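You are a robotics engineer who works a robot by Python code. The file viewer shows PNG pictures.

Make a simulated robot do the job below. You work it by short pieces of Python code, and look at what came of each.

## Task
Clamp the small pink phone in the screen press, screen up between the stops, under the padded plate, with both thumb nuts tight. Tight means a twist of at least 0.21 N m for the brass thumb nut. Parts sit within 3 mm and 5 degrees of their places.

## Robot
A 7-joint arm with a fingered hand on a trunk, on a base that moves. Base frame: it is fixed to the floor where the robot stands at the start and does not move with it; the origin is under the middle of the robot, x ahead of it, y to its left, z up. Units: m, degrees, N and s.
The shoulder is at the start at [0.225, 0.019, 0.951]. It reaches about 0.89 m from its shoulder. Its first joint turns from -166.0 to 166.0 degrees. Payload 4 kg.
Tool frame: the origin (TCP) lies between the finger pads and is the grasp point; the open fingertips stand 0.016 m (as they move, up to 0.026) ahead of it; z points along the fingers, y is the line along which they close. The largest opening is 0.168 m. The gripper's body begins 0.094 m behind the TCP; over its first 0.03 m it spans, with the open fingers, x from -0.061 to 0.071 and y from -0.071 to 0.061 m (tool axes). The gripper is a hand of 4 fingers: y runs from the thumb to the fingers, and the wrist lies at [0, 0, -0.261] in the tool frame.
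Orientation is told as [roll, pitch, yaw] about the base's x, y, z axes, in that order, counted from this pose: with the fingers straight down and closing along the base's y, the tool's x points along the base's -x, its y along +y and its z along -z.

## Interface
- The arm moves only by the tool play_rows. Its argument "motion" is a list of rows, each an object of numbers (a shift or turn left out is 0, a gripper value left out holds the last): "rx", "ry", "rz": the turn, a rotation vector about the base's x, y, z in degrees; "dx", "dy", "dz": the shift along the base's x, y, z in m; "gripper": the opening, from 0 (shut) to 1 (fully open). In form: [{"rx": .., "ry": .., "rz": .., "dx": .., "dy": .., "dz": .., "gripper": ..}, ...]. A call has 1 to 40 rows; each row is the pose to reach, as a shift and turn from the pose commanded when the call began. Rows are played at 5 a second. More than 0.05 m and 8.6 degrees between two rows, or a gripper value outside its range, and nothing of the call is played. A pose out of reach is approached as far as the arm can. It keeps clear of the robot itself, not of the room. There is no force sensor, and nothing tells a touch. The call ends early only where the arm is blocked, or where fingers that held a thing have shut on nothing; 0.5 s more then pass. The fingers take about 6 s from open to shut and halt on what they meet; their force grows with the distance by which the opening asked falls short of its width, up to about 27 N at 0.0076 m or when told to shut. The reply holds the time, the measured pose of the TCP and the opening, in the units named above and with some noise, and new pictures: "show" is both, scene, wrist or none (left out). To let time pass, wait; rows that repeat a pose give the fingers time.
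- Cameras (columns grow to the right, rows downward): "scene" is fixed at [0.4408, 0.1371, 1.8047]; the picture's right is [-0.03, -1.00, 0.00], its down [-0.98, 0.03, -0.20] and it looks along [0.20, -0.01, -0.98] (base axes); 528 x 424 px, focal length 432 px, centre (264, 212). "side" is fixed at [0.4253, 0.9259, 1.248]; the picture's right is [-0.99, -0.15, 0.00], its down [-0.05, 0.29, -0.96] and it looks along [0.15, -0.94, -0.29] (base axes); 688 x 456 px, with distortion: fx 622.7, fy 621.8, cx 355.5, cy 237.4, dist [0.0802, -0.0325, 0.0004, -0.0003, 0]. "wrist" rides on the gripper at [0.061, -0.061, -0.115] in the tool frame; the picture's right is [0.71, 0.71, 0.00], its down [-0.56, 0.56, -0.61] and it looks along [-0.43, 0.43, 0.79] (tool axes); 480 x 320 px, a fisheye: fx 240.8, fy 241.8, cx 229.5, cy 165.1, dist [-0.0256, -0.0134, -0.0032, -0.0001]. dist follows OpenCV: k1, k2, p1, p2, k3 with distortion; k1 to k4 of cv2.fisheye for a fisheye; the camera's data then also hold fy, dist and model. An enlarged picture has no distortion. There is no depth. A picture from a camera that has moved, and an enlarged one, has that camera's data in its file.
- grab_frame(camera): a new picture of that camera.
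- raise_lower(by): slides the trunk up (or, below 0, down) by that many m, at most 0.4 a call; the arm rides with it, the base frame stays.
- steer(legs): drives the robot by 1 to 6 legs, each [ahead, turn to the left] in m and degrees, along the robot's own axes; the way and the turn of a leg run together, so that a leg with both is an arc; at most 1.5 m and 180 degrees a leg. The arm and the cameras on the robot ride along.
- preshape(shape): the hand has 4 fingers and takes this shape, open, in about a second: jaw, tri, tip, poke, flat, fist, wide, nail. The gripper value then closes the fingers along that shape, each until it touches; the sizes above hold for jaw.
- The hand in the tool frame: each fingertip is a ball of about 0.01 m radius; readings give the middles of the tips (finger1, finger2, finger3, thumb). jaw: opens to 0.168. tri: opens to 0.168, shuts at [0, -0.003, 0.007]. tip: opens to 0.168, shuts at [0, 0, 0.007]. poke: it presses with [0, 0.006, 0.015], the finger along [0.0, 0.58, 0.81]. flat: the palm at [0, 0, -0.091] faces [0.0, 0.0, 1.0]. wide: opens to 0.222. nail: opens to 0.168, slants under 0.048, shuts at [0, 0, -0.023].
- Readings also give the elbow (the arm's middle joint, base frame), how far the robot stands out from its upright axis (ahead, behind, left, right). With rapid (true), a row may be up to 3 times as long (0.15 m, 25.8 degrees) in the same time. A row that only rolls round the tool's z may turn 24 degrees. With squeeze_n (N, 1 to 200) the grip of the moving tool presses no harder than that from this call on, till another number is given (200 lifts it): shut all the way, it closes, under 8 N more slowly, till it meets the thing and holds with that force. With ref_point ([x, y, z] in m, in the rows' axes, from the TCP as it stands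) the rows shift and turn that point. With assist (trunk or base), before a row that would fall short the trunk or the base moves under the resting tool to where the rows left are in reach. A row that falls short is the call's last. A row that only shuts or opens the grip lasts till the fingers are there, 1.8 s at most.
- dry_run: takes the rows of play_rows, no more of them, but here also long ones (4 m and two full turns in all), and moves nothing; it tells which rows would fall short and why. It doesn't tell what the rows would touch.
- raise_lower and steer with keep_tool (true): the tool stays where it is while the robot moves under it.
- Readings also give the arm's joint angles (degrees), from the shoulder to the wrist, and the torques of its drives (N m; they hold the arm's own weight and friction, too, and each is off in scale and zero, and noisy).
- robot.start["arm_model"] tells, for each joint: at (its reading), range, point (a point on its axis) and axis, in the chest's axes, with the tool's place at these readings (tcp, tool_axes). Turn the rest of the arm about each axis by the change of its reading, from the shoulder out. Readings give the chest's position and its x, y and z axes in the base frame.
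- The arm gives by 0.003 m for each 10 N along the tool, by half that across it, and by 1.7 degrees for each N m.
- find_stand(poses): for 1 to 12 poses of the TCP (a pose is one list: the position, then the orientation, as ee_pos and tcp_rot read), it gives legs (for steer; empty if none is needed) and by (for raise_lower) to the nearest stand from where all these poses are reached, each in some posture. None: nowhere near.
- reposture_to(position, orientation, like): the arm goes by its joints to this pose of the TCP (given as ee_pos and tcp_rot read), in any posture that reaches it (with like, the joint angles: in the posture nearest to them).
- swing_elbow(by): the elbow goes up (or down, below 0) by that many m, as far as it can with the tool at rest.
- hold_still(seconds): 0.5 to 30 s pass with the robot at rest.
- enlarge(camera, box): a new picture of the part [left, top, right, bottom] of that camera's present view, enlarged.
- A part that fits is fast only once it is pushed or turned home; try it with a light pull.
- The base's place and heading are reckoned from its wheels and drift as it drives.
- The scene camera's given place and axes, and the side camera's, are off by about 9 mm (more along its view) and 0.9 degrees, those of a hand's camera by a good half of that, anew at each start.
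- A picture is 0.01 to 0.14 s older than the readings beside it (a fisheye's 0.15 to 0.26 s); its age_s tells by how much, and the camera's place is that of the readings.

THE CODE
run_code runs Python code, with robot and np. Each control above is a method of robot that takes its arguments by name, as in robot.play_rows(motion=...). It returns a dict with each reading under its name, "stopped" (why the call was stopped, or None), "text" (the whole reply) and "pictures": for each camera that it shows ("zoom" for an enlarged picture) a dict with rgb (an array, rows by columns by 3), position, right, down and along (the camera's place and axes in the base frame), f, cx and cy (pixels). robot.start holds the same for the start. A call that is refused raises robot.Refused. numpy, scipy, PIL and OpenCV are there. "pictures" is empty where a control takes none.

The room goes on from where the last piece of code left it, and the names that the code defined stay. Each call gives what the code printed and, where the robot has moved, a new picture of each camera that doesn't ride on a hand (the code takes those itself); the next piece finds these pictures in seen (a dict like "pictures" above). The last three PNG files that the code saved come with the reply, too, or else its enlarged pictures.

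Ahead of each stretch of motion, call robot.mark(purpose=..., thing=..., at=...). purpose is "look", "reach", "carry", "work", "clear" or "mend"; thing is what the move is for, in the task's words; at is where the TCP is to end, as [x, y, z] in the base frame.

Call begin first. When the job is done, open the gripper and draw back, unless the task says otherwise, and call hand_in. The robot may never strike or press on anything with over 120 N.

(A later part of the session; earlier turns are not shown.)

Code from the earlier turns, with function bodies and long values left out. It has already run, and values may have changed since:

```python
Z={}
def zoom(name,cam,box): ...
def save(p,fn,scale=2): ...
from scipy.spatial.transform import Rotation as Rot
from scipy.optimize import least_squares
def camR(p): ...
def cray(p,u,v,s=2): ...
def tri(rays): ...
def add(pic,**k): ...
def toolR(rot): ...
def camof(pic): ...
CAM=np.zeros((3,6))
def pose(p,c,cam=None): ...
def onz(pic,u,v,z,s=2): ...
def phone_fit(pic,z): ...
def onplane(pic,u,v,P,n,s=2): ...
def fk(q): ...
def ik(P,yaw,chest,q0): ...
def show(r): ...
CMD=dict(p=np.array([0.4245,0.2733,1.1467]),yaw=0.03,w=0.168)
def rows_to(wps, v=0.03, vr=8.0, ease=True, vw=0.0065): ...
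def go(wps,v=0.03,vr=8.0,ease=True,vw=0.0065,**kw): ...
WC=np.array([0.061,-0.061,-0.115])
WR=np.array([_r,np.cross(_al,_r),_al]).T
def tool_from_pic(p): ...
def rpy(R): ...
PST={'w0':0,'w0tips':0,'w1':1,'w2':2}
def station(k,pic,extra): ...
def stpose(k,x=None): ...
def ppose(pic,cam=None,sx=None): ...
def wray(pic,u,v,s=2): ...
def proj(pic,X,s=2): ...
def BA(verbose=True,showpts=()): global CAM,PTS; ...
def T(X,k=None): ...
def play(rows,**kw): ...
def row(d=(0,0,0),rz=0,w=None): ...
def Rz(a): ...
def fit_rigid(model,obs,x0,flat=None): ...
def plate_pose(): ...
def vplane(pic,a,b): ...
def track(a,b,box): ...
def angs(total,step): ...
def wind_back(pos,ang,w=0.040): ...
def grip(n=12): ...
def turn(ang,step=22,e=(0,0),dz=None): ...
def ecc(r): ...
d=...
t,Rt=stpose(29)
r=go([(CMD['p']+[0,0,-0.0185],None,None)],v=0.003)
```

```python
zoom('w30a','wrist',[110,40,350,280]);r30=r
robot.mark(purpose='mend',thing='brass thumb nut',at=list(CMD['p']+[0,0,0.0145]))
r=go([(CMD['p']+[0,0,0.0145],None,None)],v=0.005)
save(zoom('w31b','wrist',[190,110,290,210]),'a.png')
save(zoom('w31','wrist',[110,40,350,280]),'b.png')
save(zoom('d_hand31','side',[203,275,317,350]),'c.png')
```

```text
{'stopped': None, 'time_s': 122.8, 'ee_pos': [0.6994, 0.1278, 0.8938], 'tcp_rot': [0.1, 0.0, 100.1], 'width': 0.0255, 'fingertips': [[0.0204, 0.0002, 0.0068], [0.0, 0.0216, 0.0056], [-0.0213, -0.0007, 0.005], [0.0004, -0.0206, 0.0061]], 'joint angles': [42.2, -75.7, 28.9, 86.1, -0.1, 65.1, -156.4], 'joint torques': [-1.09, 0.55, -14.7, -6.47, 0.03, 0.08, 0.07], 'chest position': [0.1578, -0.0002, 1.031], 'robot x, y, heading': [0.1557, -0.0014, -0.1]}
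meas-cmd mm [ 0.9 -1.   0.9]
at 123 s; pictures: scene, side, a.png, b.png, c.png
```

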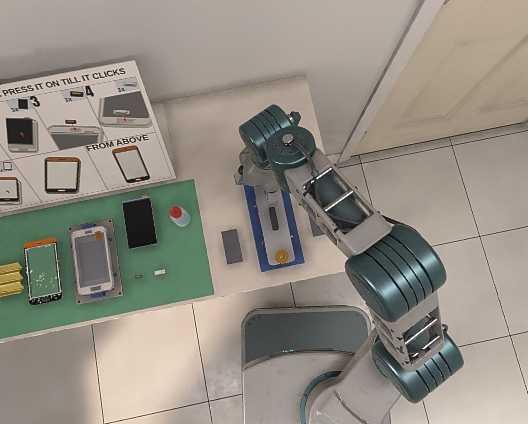

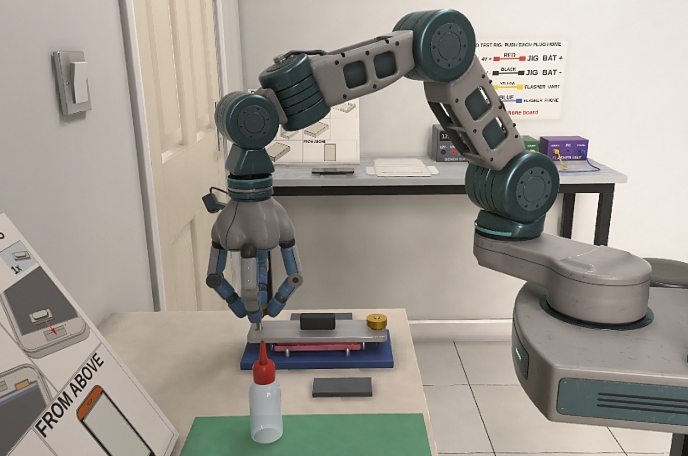

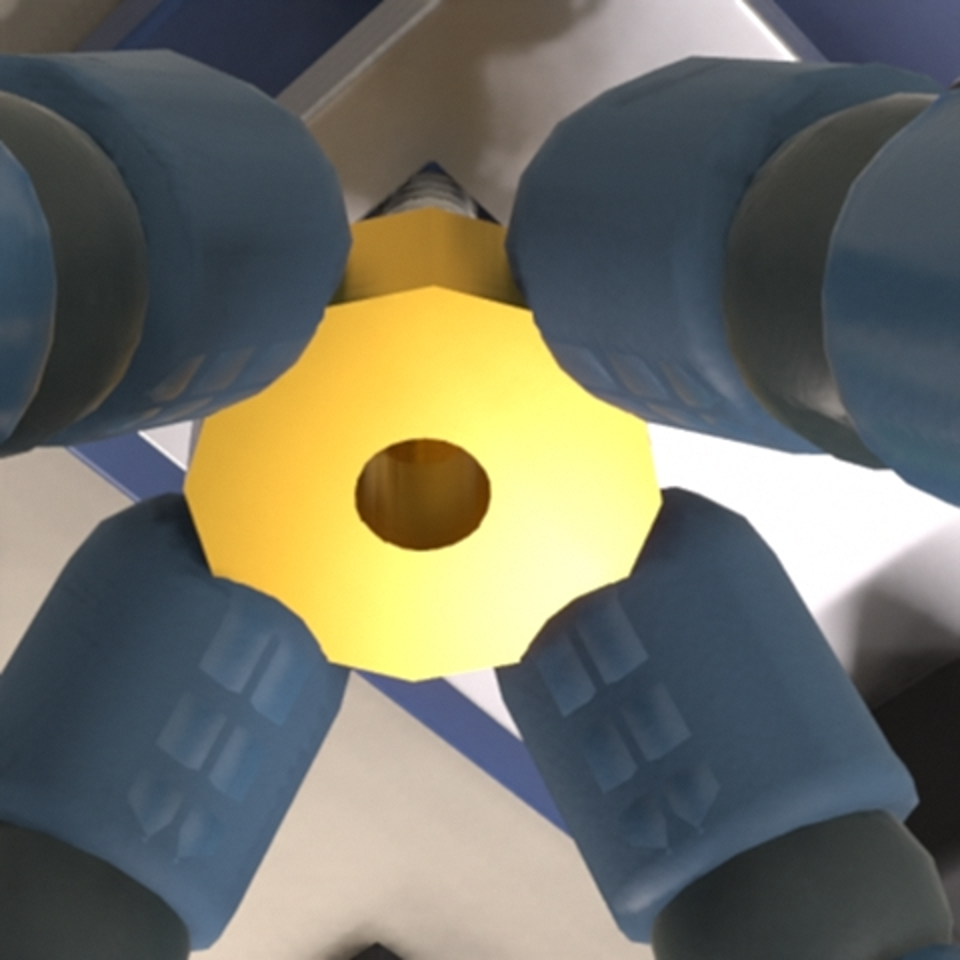

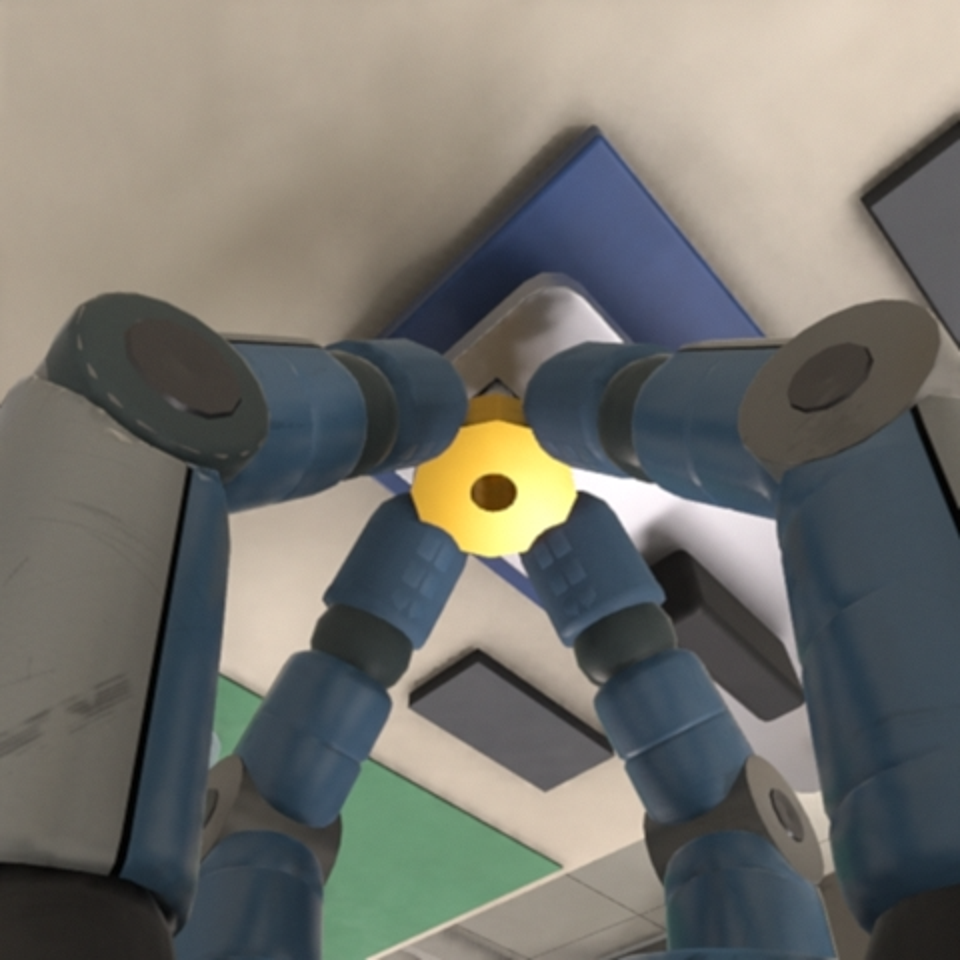

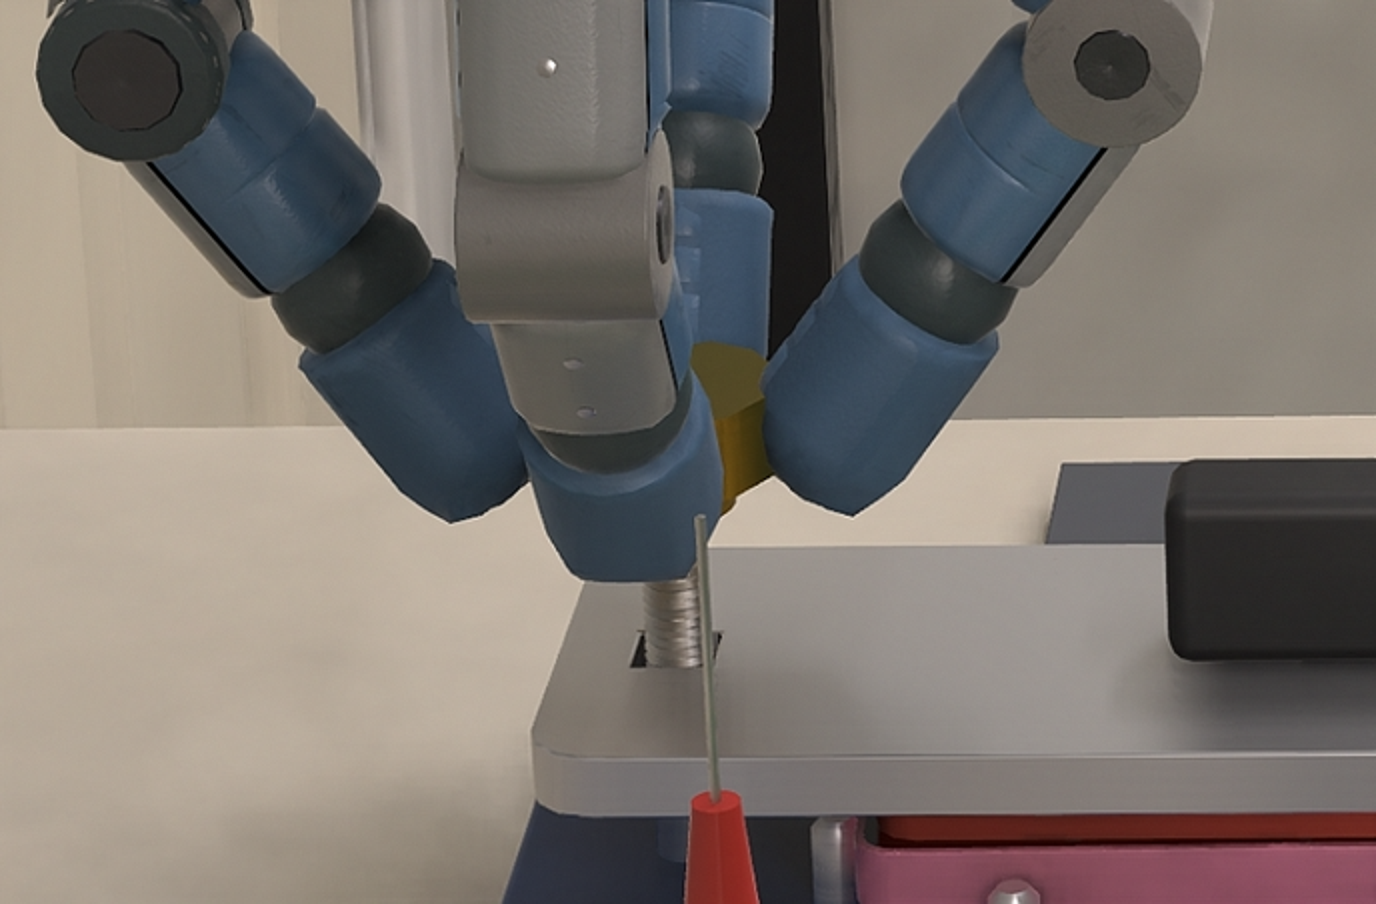

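```python
station(31,'w31',[(r['ee_pos'],r['tcp_rot'])]);PST['w31b']=31
add('w31',baseFR=(599,130),padFL=(869,206),matN=(563,867),plc=(497.5,378.5),rsF=(477,656),rsN=(547,791))
add('w29',plc=(495,367),rsF=(477,644),rsN=(546,780))
add('w29b',plc=(427,127));add('w31b',plc=(434,160));add('d_hand31',plc=(639,631))
BA(False)
NV={'w31b':[(434,286),(431,207),(184,487),(662,501),(413,681),(423,494)],
    'w29b':[(433,287),(430,204),(184,485),(661,496),(414,672),(422,491)],
    'w18b':[(440,309),(435,227),(203,515),(678,506),(441,690),(441,511)],
    'w23':[(434,310),(430,226),(200,520),(675,505),(443,693),(438,513)],
    'w22':[(435,315),(432,230),(199,521),(676,510),(440,695),(438,517)],
    'w27':[(432,319),(428,234),(215,538),(688,503),(467,698),(450,518)],
    'w30':[(434,283),(431,209),(182,492),(665,508),(413,692),(423,498)]}
def nutfit(pic,uv,R_=0.01455,H=0.0102):
    o=WC+WR@CAM[2,:3];Rc=WR@Rot.from_rotvec(CAM[2,3:]).as_matrix();p=Z[pic]
    a=np.array([1,-1,0])/2**.5;b=np.array([1,1,0])/2**.5
    M=np.array([a*R_,a*R_+[0,0,H],-b*R_,b*R_,-a*R_,[0,0,0]])
    def fn(x):
        X=(x[:3]+Rot.from_rotvec(x[3:]).apply(M)-o)@Rc
        return (((X[:,:2]/X[:,2:]*p['f']+[p['cx'],p['cy']])*2)-uv).ravel()
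    s=least_squares(fn,[0,0,.003,0,0,0],x_scale=[.001]*3+[.02]*3);x=s.x
    return x[:3],Rot.from_rotvec(x[3:]).apply([0,0,1]),np.degrees(x[5]),np.sqrt(np.mean(s.fun**2))
for k,uv in NV.items():
    c,a,ro,e=nutfit(k,np.array(uv));out=[k,(c*1000).round(2),np.degrees(a[:2]).round(1),round(ro,1),round(e,2),'mouth',((c+0.0151*a)*1000).round(2)]
    if k in PST:
        t,Rt=stpose(PST[k]);P=PTS['postN' if k=='w18b' else 'postF'];out+=['vs post',((t+Rt@(c+0.0151*a)-P)*1000).round(2),np.degrees((Rt@a)[:2]).round(1)]
    print(*out)
print(stpose(31)[0]-CMD['p'],stpose(29)[0],PTS['postF'],PTS['plc'])
```

```text
w31b [ 1.46 -2.01 -0.53] [-2.   1.8] 1.7 1.03 mouth [ 0.94 -1.53 14.56] vs post [ 3.16 -1.14  6.66] [-2.2  1.5]
w29b [ 1.35 -1.92  0.  ] [-0.7  0.3] 1.5 1.21 mouth [ 1.18 -1.83 15.1 ] vs post [ 2.29 -0.94  8.82] [-0.8  0.5]
w18b [ 1.05 -0.03  0.02] [-1.2  0.2] -1.2 1.48 mouth [ 0.73  0.01 15.12] vs post [ 1.48 -0.07  9.72] [-0.5  1.1]
w23 [ 1.14 -0.35 -0.54] [-1.2  0.3] -2.1 1.01 mouth [ 0.82 -0.28 14.56]
w22 [ 1.06 -0.31 -0.8 ] [-0.6 -0. ] -1.6 1.37 mouth [ 0.89 -0.31 14.3 ]
w27 [ 1.35  0.51 -0.63] [-0.9  0.3] -5.4 1.02 mouth [ 1.12  0.58 14.47]
w30 [ 2.01 -2.59 -2.08] [-3.3  3.4] 1.7 0.85 mouth [ 1.15 -1.69 12.96]
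[ 0.0013 -0.0004  0.0008] [0.6987 0.1287 0.8964] [0.6983 0.1288 0.8725] [0.7039 0.1247 0.8569]
at 123 s; pictures: none, as the robot has not moved
```

```python
for k in['w18b','w29b','w31b']:
    c,a,ro,e=nutfit(k,np.array(NV[k]),0.01495,0.0102);t,Rt=stpose(PST[k]);P=PTS['postN' if k=='w18b' else 'postF'];off=t+Rt@(c+0.0151*a)-P
    print(k,(c*1000).round(2),(off*1000).round(2),np.degrees((Rt@a)[:2]).round(1))
p31=CMD['p'].copy();c=-off*[1,1,0]
assert np.linalg.norm(c)<0.0022
r=go([(p31+c+[0,0,-0.0015],None,None),(p31+c+[0,0,-0.0065],None,None)],v=0.0012)
save(zoom('w32','wrist',[190,110,290,210]),'a.png')
save(zoom('d_hand32','side',[203,275,317,350]),'c.png')
print(track('d_hand31','d_hand32',(770,300,1000,520)))
```

```text
w18b [-0.32  1.45  2.71] [-0.36  0.49  7.02] [-0.2  1. ]
w29b [-0.01 -0.48  2.7 ] [0.69 0.11 6.13] [-0.5  0.4]
w31b [ 0.08 -0.56  2.18] [ 1.55 -0.09  3.95] [-1.9  1.4]
{'stopped': None, 'time_s': 124.6, 'ee_pos': [0.6969, 0.1294, 0.8851], 'tcp_rot': [0.1, 0.0, 100.1], 'width': 0.0255, 'fingertips': [[0.0204, 0.0002, 0.0068], [-0.0003, 0.0204, 0.0051], [-0.0213, -0.0007, 0.005], [0.0004, -0.0206, 0.0061]], 'joint angles': [42.4, -76.2, 29.4, 87.0, -0.1, 63.7, -156.1], 'joint torques': [0.03, 0.34, -14.88, -5.83, 0.02, 0.01, 0.03], 'chest position': [0.1578, -0.0002, 1.031], 'robot x, y, heading': [0.1557, -0.0014, -0.2]}
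meas-cmd mm [-0.1  0.5 -1.3]
(18, 65, 0.95)
at 125 s; pictures: scene, side, a.png, c.png
```

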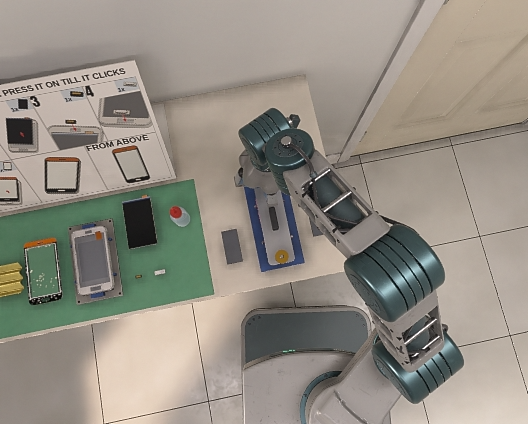

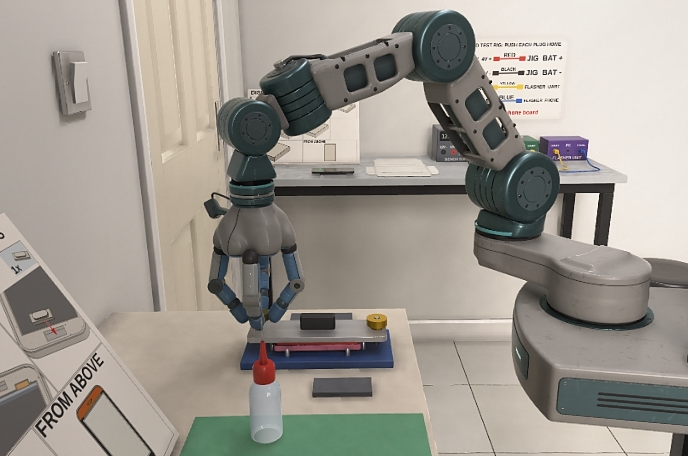

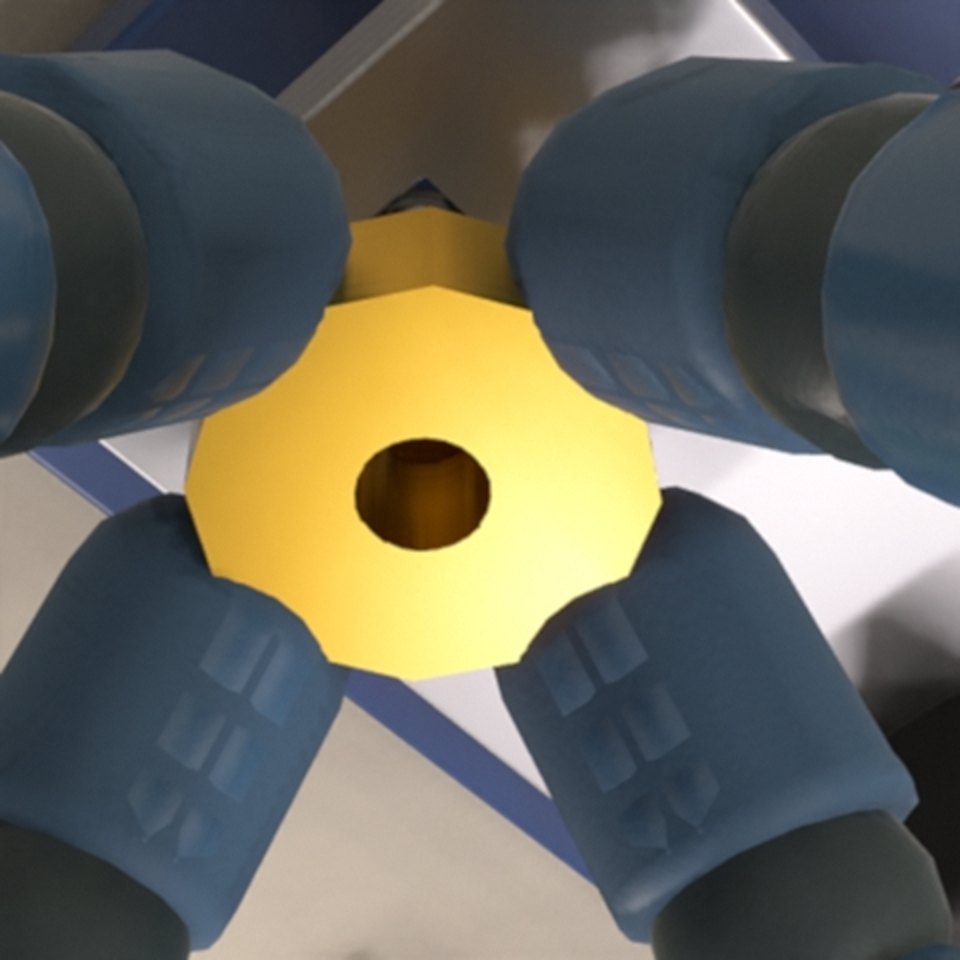

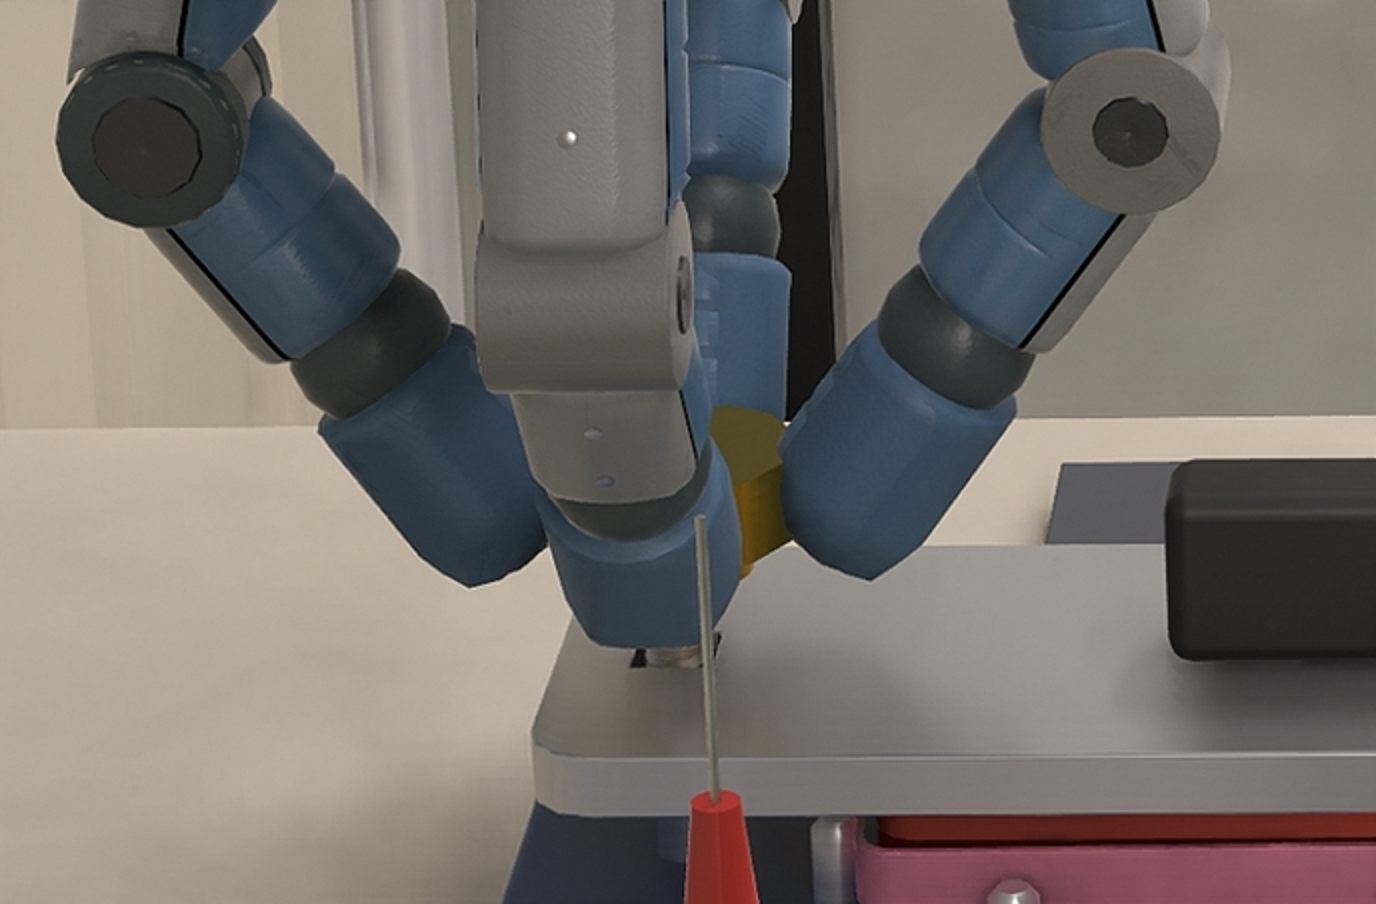

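```python
robot.mark(purpose='carry',thing='brass thumb nut',at=list(CMD['p']+[0,0,-0.0095]))
r=go([(CMD['p']+[0,0,-0.0095],None,None)],v=0.0025)
save(zoom('w33','wrist',[190,110,290,210]),'a.png')
save(zoom('d_hand33','side',[203,275,317,350]),'c.png')
print(track('d_hand31','d_hand33',(770,300,1000,520)))
```

```text
{'stopped': None, 'time_s': 126.1, 'ee_pos': [0.6978, 0.1301, 0.8799], 'tcp_rot': [0.0, 0.0, 100.0], 'width': 0.0255, 'fingertips': [[0.0204, 0.0002, 0.0068], [0.0005, 0.0207, 0.0058], [-0.0205, -0.0004, 0.0062], [0.0004, -0.0206, 0.0061]], 'joint angles': [44.3, -78.4, 31.0, 85.7, 0.1, 63.2, -156.1], 'joint torques': [-0.31, 0.03, -13.38, -4.88, -0.11, -0.33, 0.03], 'chest position': [0.1574, -0.0003, 1.0308], 'robot x, y, heading': [0.1557, -0.0014, -0.2]}
meas-cmd mm [0.8 1.2 3. ]
(19, 114, 0.78)
at 126 s; pictures: scene, side, a.png, c.png
```

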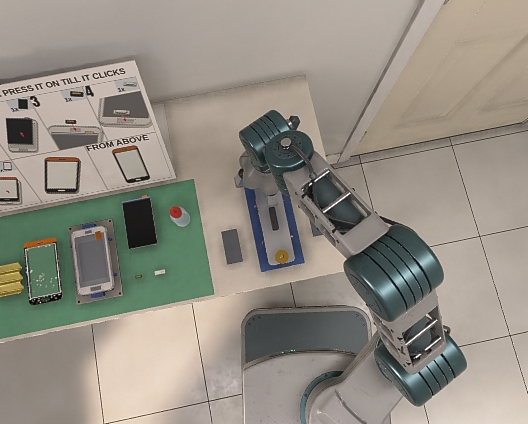

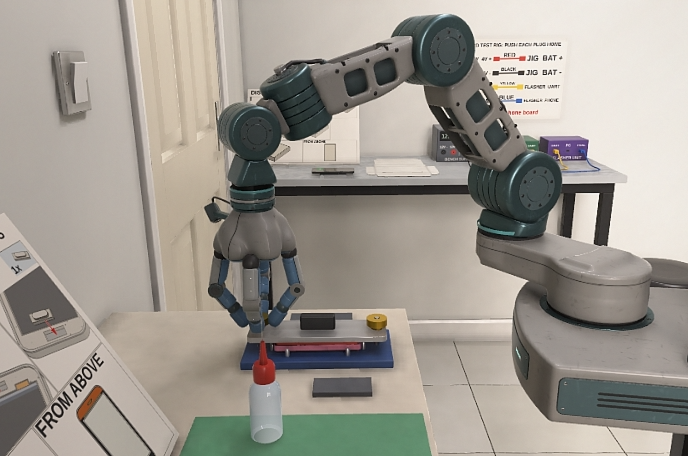

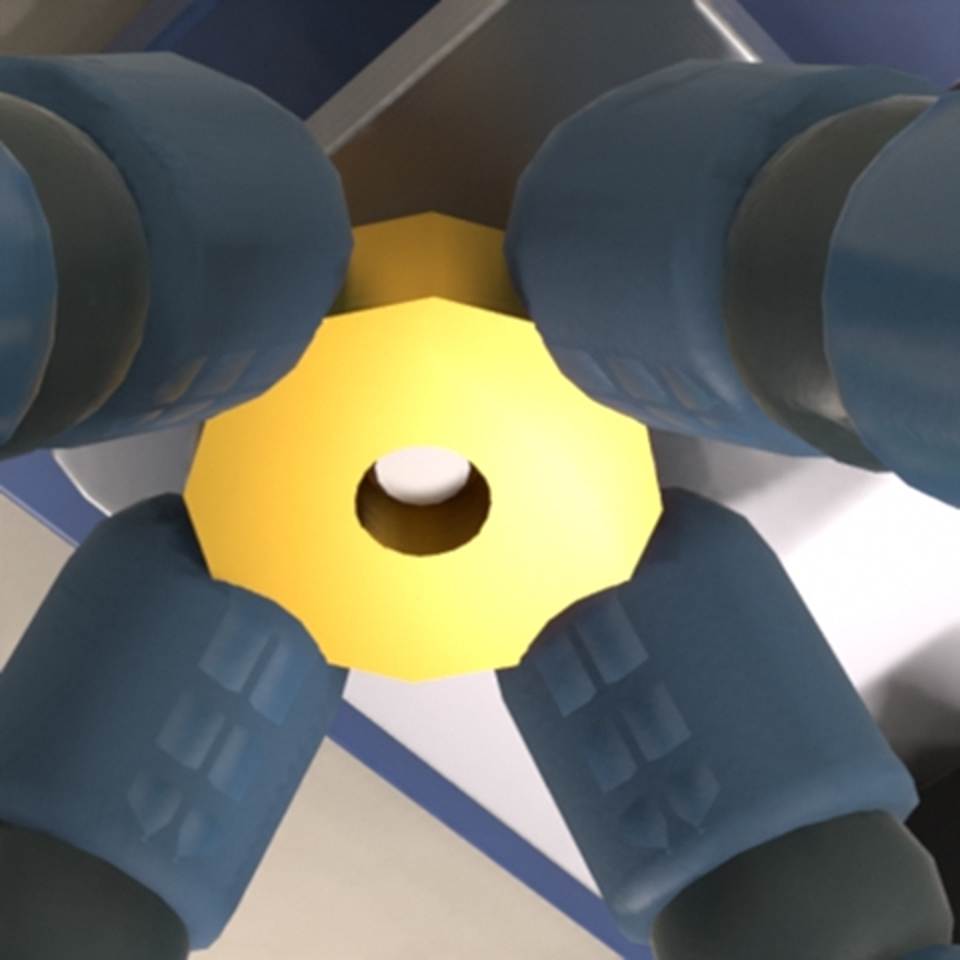

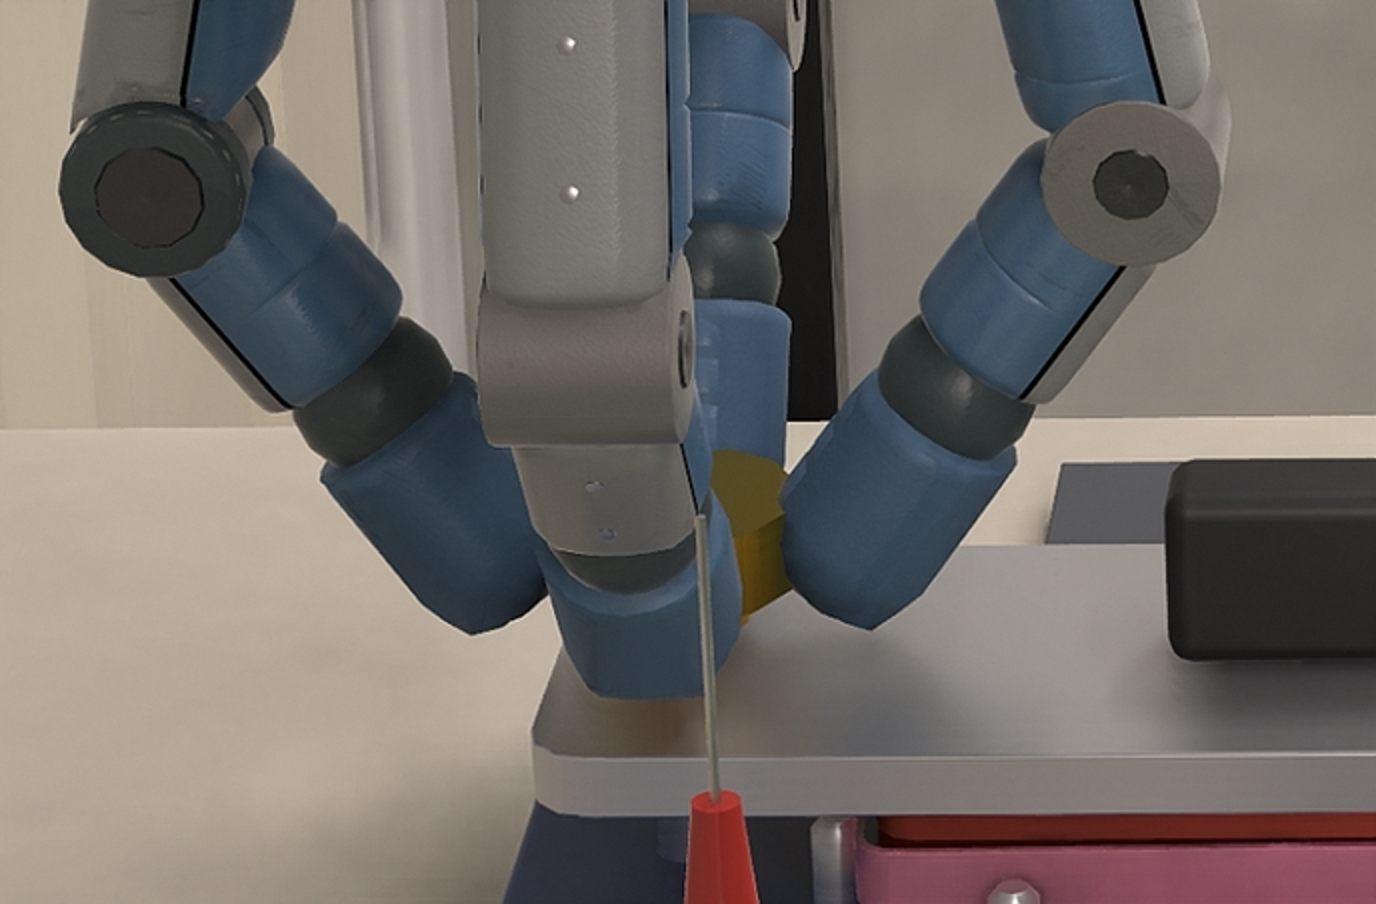

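```python
robot.mark(purpose='work',thing='brass thumb nut',at=list(CMD['p']))
print(robot.dry_run(motion=[row((0,0,0),-a) for a in angs(318,18)])['text'])
r=turn(318,18,e=(0,-0.0003),dz=0.0005)
save(zoom('w34','wrist',[190,110,290,210]),'a.png')
save(zoom('d_hand34','side',[203,275,317,350]),'c.png');print(CMD)
```

```text
every row is in reach
fingertips at the last pose, as now bent (base frame): [[0.713, 0.117, 0.87], [0.685, 0.112, 0.871], [0.681, 0.142, 0.871], [0.711, 0.146, 0.871]]
{'stopped': None, 'time_s': 130.4, 'ee_pos': [0.6981, 0.1292, 0.8785], 'tcp_rot': [-0.1, 0.3, 141.7], 'width': 0.0258, 'fingertips': [[0.0193, 0.0004, 0.0067], [0.0005, 0.0202, 0.0057], [-0.0216, 0.0002, 0.0053], [0.0004, -0.0206, 0.0061]], 'joint angles': [33.9, -66.8, 25.0, 95.4, 0.4, 59.5, 160.9], 'joint torques': [0.43, 0.92, -12.55, -4.62, 0.56, 0.33, 0.03], 'chest position': [0.1575, 0.0, 1.0309], 'robot x, y, heading': [0.1557, -0.0014, -0.1]}
meas-cmd mm [1.  0.5 1.1]
{'p': array([0.6971, 0.1287, 0.8774]), 'yaw': np.float64(-218.0), 'w': np.float64(0.0)}
at 130 s; pictures: scene, side, a.png, c.png
```

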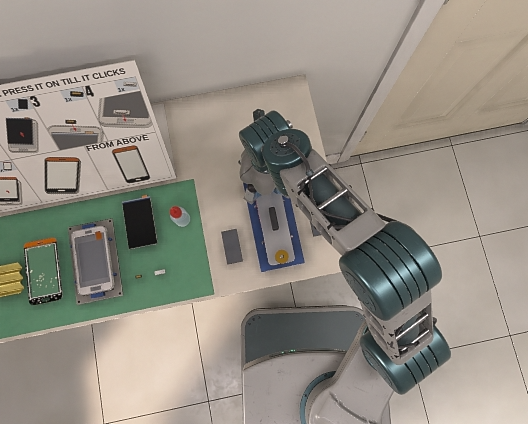

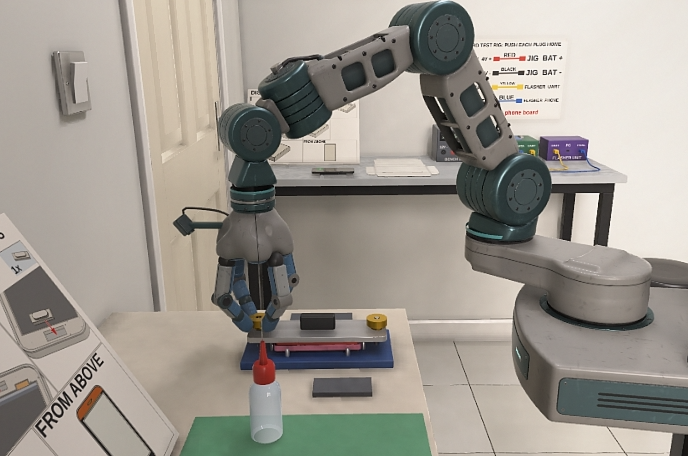

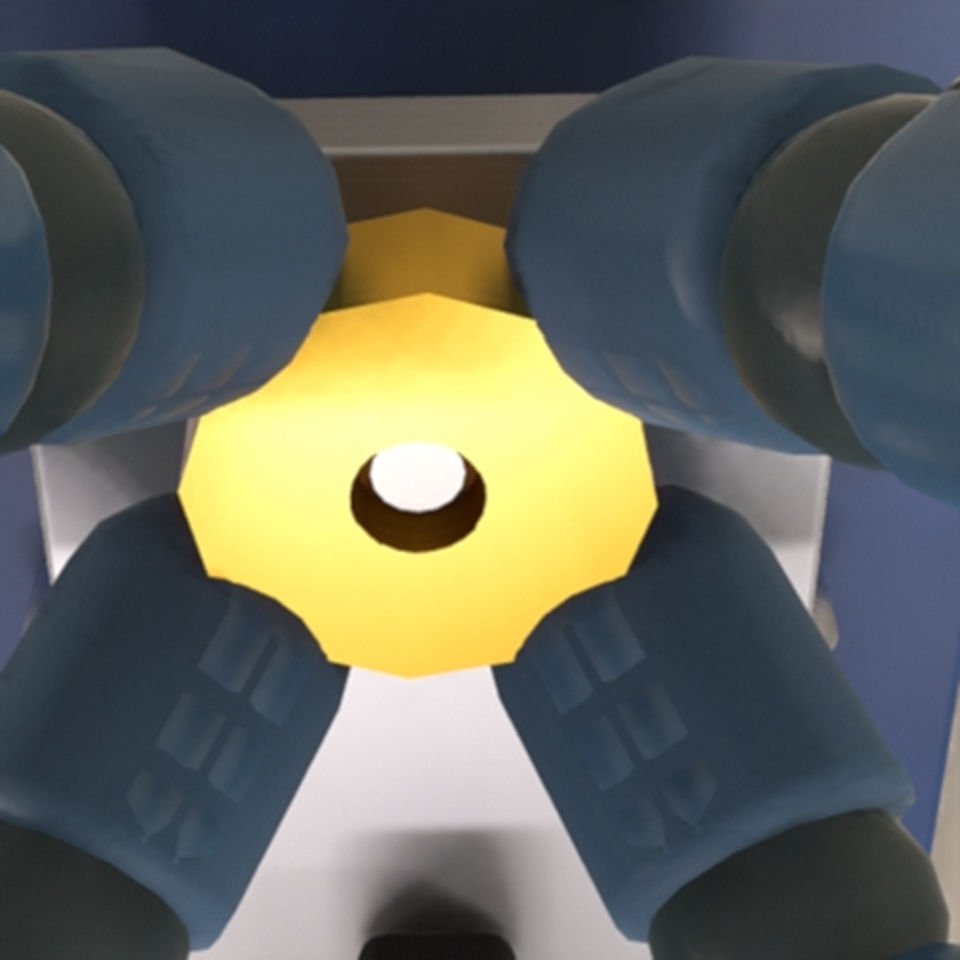

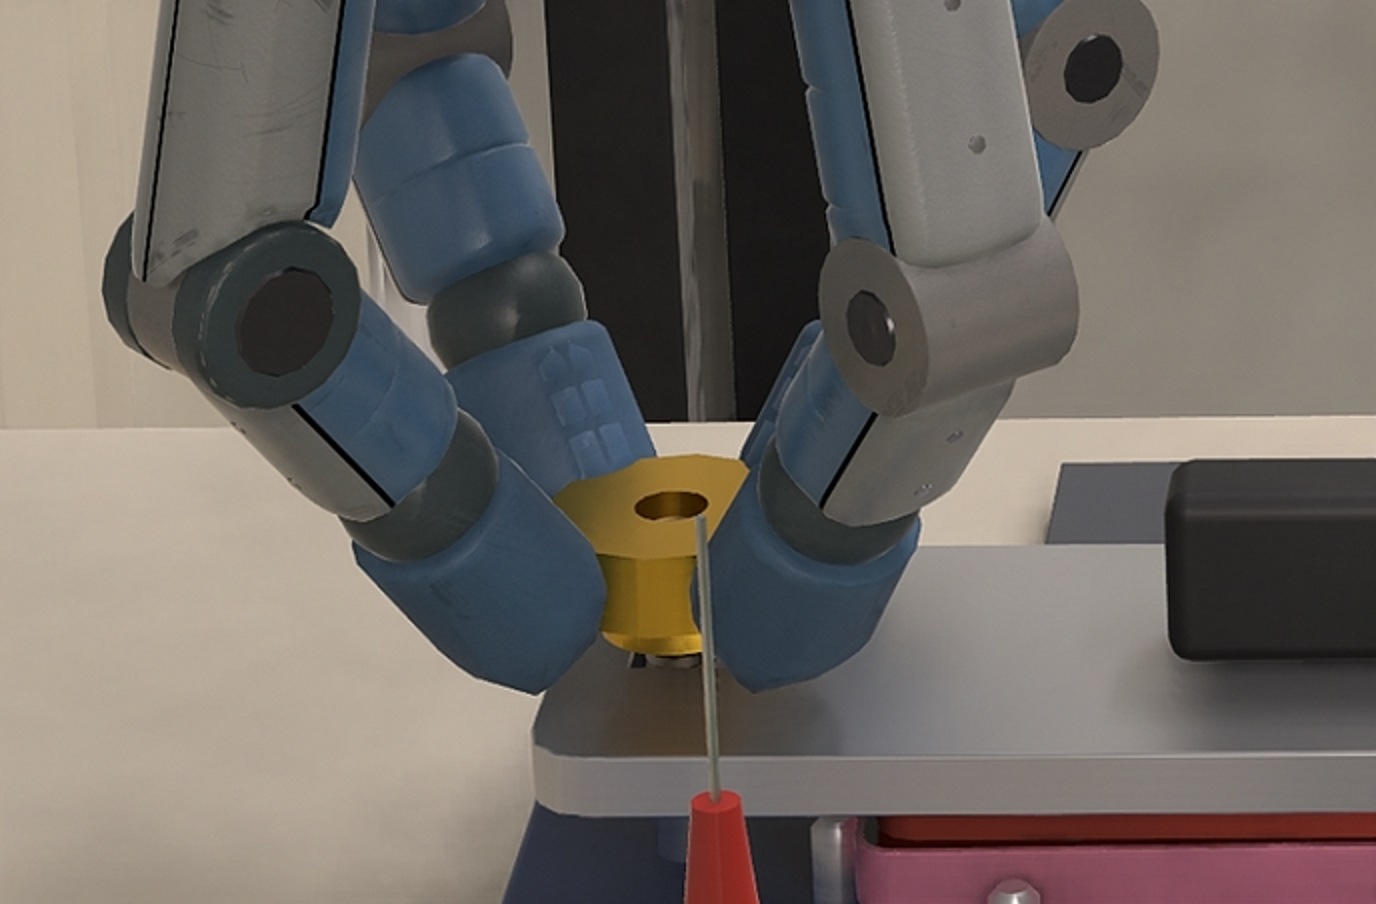

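```python
XF=np.array([0.6977,0.1288])
for i,z in enumerate([0.8791,0.8781]):
    r=wind_back(np.r_[XF,z],329)
    r=grip();print(ecc(r))
    zoom('w35_%d'%i,'wrist',[190,110,290,210])
    assert 0.022<r['width']<0.031
    r=turn(329,e=ecc(r))
save(Z['w35_1'],'a.png')
save(zoom('w36','wrist',[190,110,290,210]),'b.png')
save(zoom('d_hand36','side',[203,275,317,350]),'c.png');print(CMD)
```

```text
{'stopped': None, 'time_s': 135.1, 'ee_pos': [0.6981, 0.1297, 0.8768], 'tcp_rot': [-0.2, -0.1, 111.3], 'width': 0.0407, 'fingertips': [[0.0299, 0.0001, 0.0069], [-0.0002, 0.0294, 0.0051], [-0.0302, 0.0001, 0.0067], [-0.0002, -0.0304, 0.006]], 'joint angles': [44.4, -78.4, 30.9, 86.0, -0.1, 62.9, -167.2], 'joint torques': [0.11, 0.46, -15.11, -5.85, 0.1, 0.01, 0.0], 'chest position': [0.1562, 0.0004, 1.0291], 'robot x, y, heading': [0.1557, -0.0014, -0.2]}
meas-cmd mm [ 0.4  0.9 -2.3]
{'stopped': None, 'time_s': 136.4, 'ee_pos': [0.6983, 0.1296, 0.8767], 'tcp_rot': [-0.2, 0.0, 110.9], 'width': 0.0254, 'fingertips': [[0.0209, -0.0008, 0.0072], [0.0, 0.0206, 0.0064], [-0.0205, 0.0003, 0.0069], [-0.0002, -0.0209, 0.0061]], 'joint angles': [44.4, -78.4, 30.9, 86.0, 0.0, 62.9, -166.9], 'joint torques': [-0.06, 0.91, -15.18, -6.43, 0.07, 0.08, 0.03], 'chest position': [0.1563, 0.0005, 1.0291], 'robot x, y, heading': [0.1557, -0.0014, -0.2]}
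meas-cmd mm [ 0.6  0.8 -2.4]
(np.float64(0.0001999999999999988), np.float64(-0.0001499999999999991))
{'stopped': None, 'time_s': 140.1, 'ee_pos': [0.698, 0.1295, 0.8762], 'tcp_rot': [0.1, -0.2, 141.8], 'width': 0.0256, 'fingertips': [[0.0208, -0.0001, 0.0058], [0.0, 0.0206, 0.0064], [-0.0205, 0.0003, 0.0069], [0.0002, -0.0206, 0.0052]], 'joint angles': [34.7, -67.5, 25.7, 94.6, -0.3, 59.8, 161.1], 'joint torques': [0.74, 1.89, -14.94, -6.28, 0.58, 0.39, 0.08], 'chest position': [0.1562, 0.0006, 1.0302], 'robot x, y, heading': [0.1557, -0.0014, -0.2]}
meas-cmd mm [ 0.3  0.8 -1.8]
{'stopped': None, 'time_s': 144.8, 'ee_pos': [0.6975, 0.1295, 0.8783], 'tcp_rot': [0.0, -0.1, 111.1], 'width': 0.0389, 'fingertips': [[0.0289, 0.0001, 0.007], [0.0003, 0.0295, 0.007], [-0.03, 0.0, 0.0073], [0.0, -0.0287, 0.0074]], 'joint angles': [44.6, -78.5, 31.4, 85.3, -0.3, 63.4, -167.0], 'joint torques': [-0.04, 0.59, -15.33, -5.78, 0.03, 0.15, 0.0], 'chest position': [0.1569, 0.0003, 1.0285], 'robot x, y, heading': [0.1557, -0.0014, -0.2]}
meas-cmd mm [-0.2  0.7  0.2]
{'stopped': None, 'time_s': 145.9, 'ee_pos': [0.6977, 0.1295, 0.8779], 'tcp_rot': [0.1, -0.1, 111.1], 'width': 0.0254, 'fingertips': [[0.021, 0.0005, 0.006], [0.0, 0.0221, 0.0068], [-0.0223, 0.001, 0.0069], [0.0002, -0.0212, 0.0066]], 'joint angles': [44.6, -78.5, 31.4, 85.3, -0.3, 63.4, -166.9], 'joint torques': [0.06, 0.26, -15.37, -5.77, -0.06, 0.16, 0.06], 'chest position': [0.1569, 0.0003, 1.0284], 'robot x, y, heading': [0.1557, -0.0014, -0.2]}
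meas-cmd mm [ 0.   0.7 -0.2]
(np.float64(-0.0006499999999999995), np.float64(0.00045000000000000075))
{'stopped': None, 'time_s': 150.5, 'ee_pos': [0.6982, 0.1301, 0.8762], 'tcp_rot': [0.0, -0.2, 142.1], 'width': 0.0251, 'fingertips': [[0.021, 0.0005, 0.006], [0.0, 0.0221, 0.0068], [-0.0223, 0.001, 0.0069], [0.0001, -0.0202, 0.0058]], 'joint angles': [34.6, -67.2, 25.8, 94.7, -0.5, 59.6, 160.9], 'joint torques': [0.82, 1.37, -15.44, -6.72, 0.6, 0.24, 0.06], 'chest position': [0.1566, 0.0006, 1.03], 'robot x, y, heading': [0.1557, -0.0014, -0.2]}
meas-cmd mm [ 0.4  0.9 -0.8]
{'p': array([0.6978, 0.1292, 0.877 ]), 'yaw': np.float64(-218.0), 'w': 0.0}
at 151 s; pictures: scene, side, a.png, b.png, c.png
```

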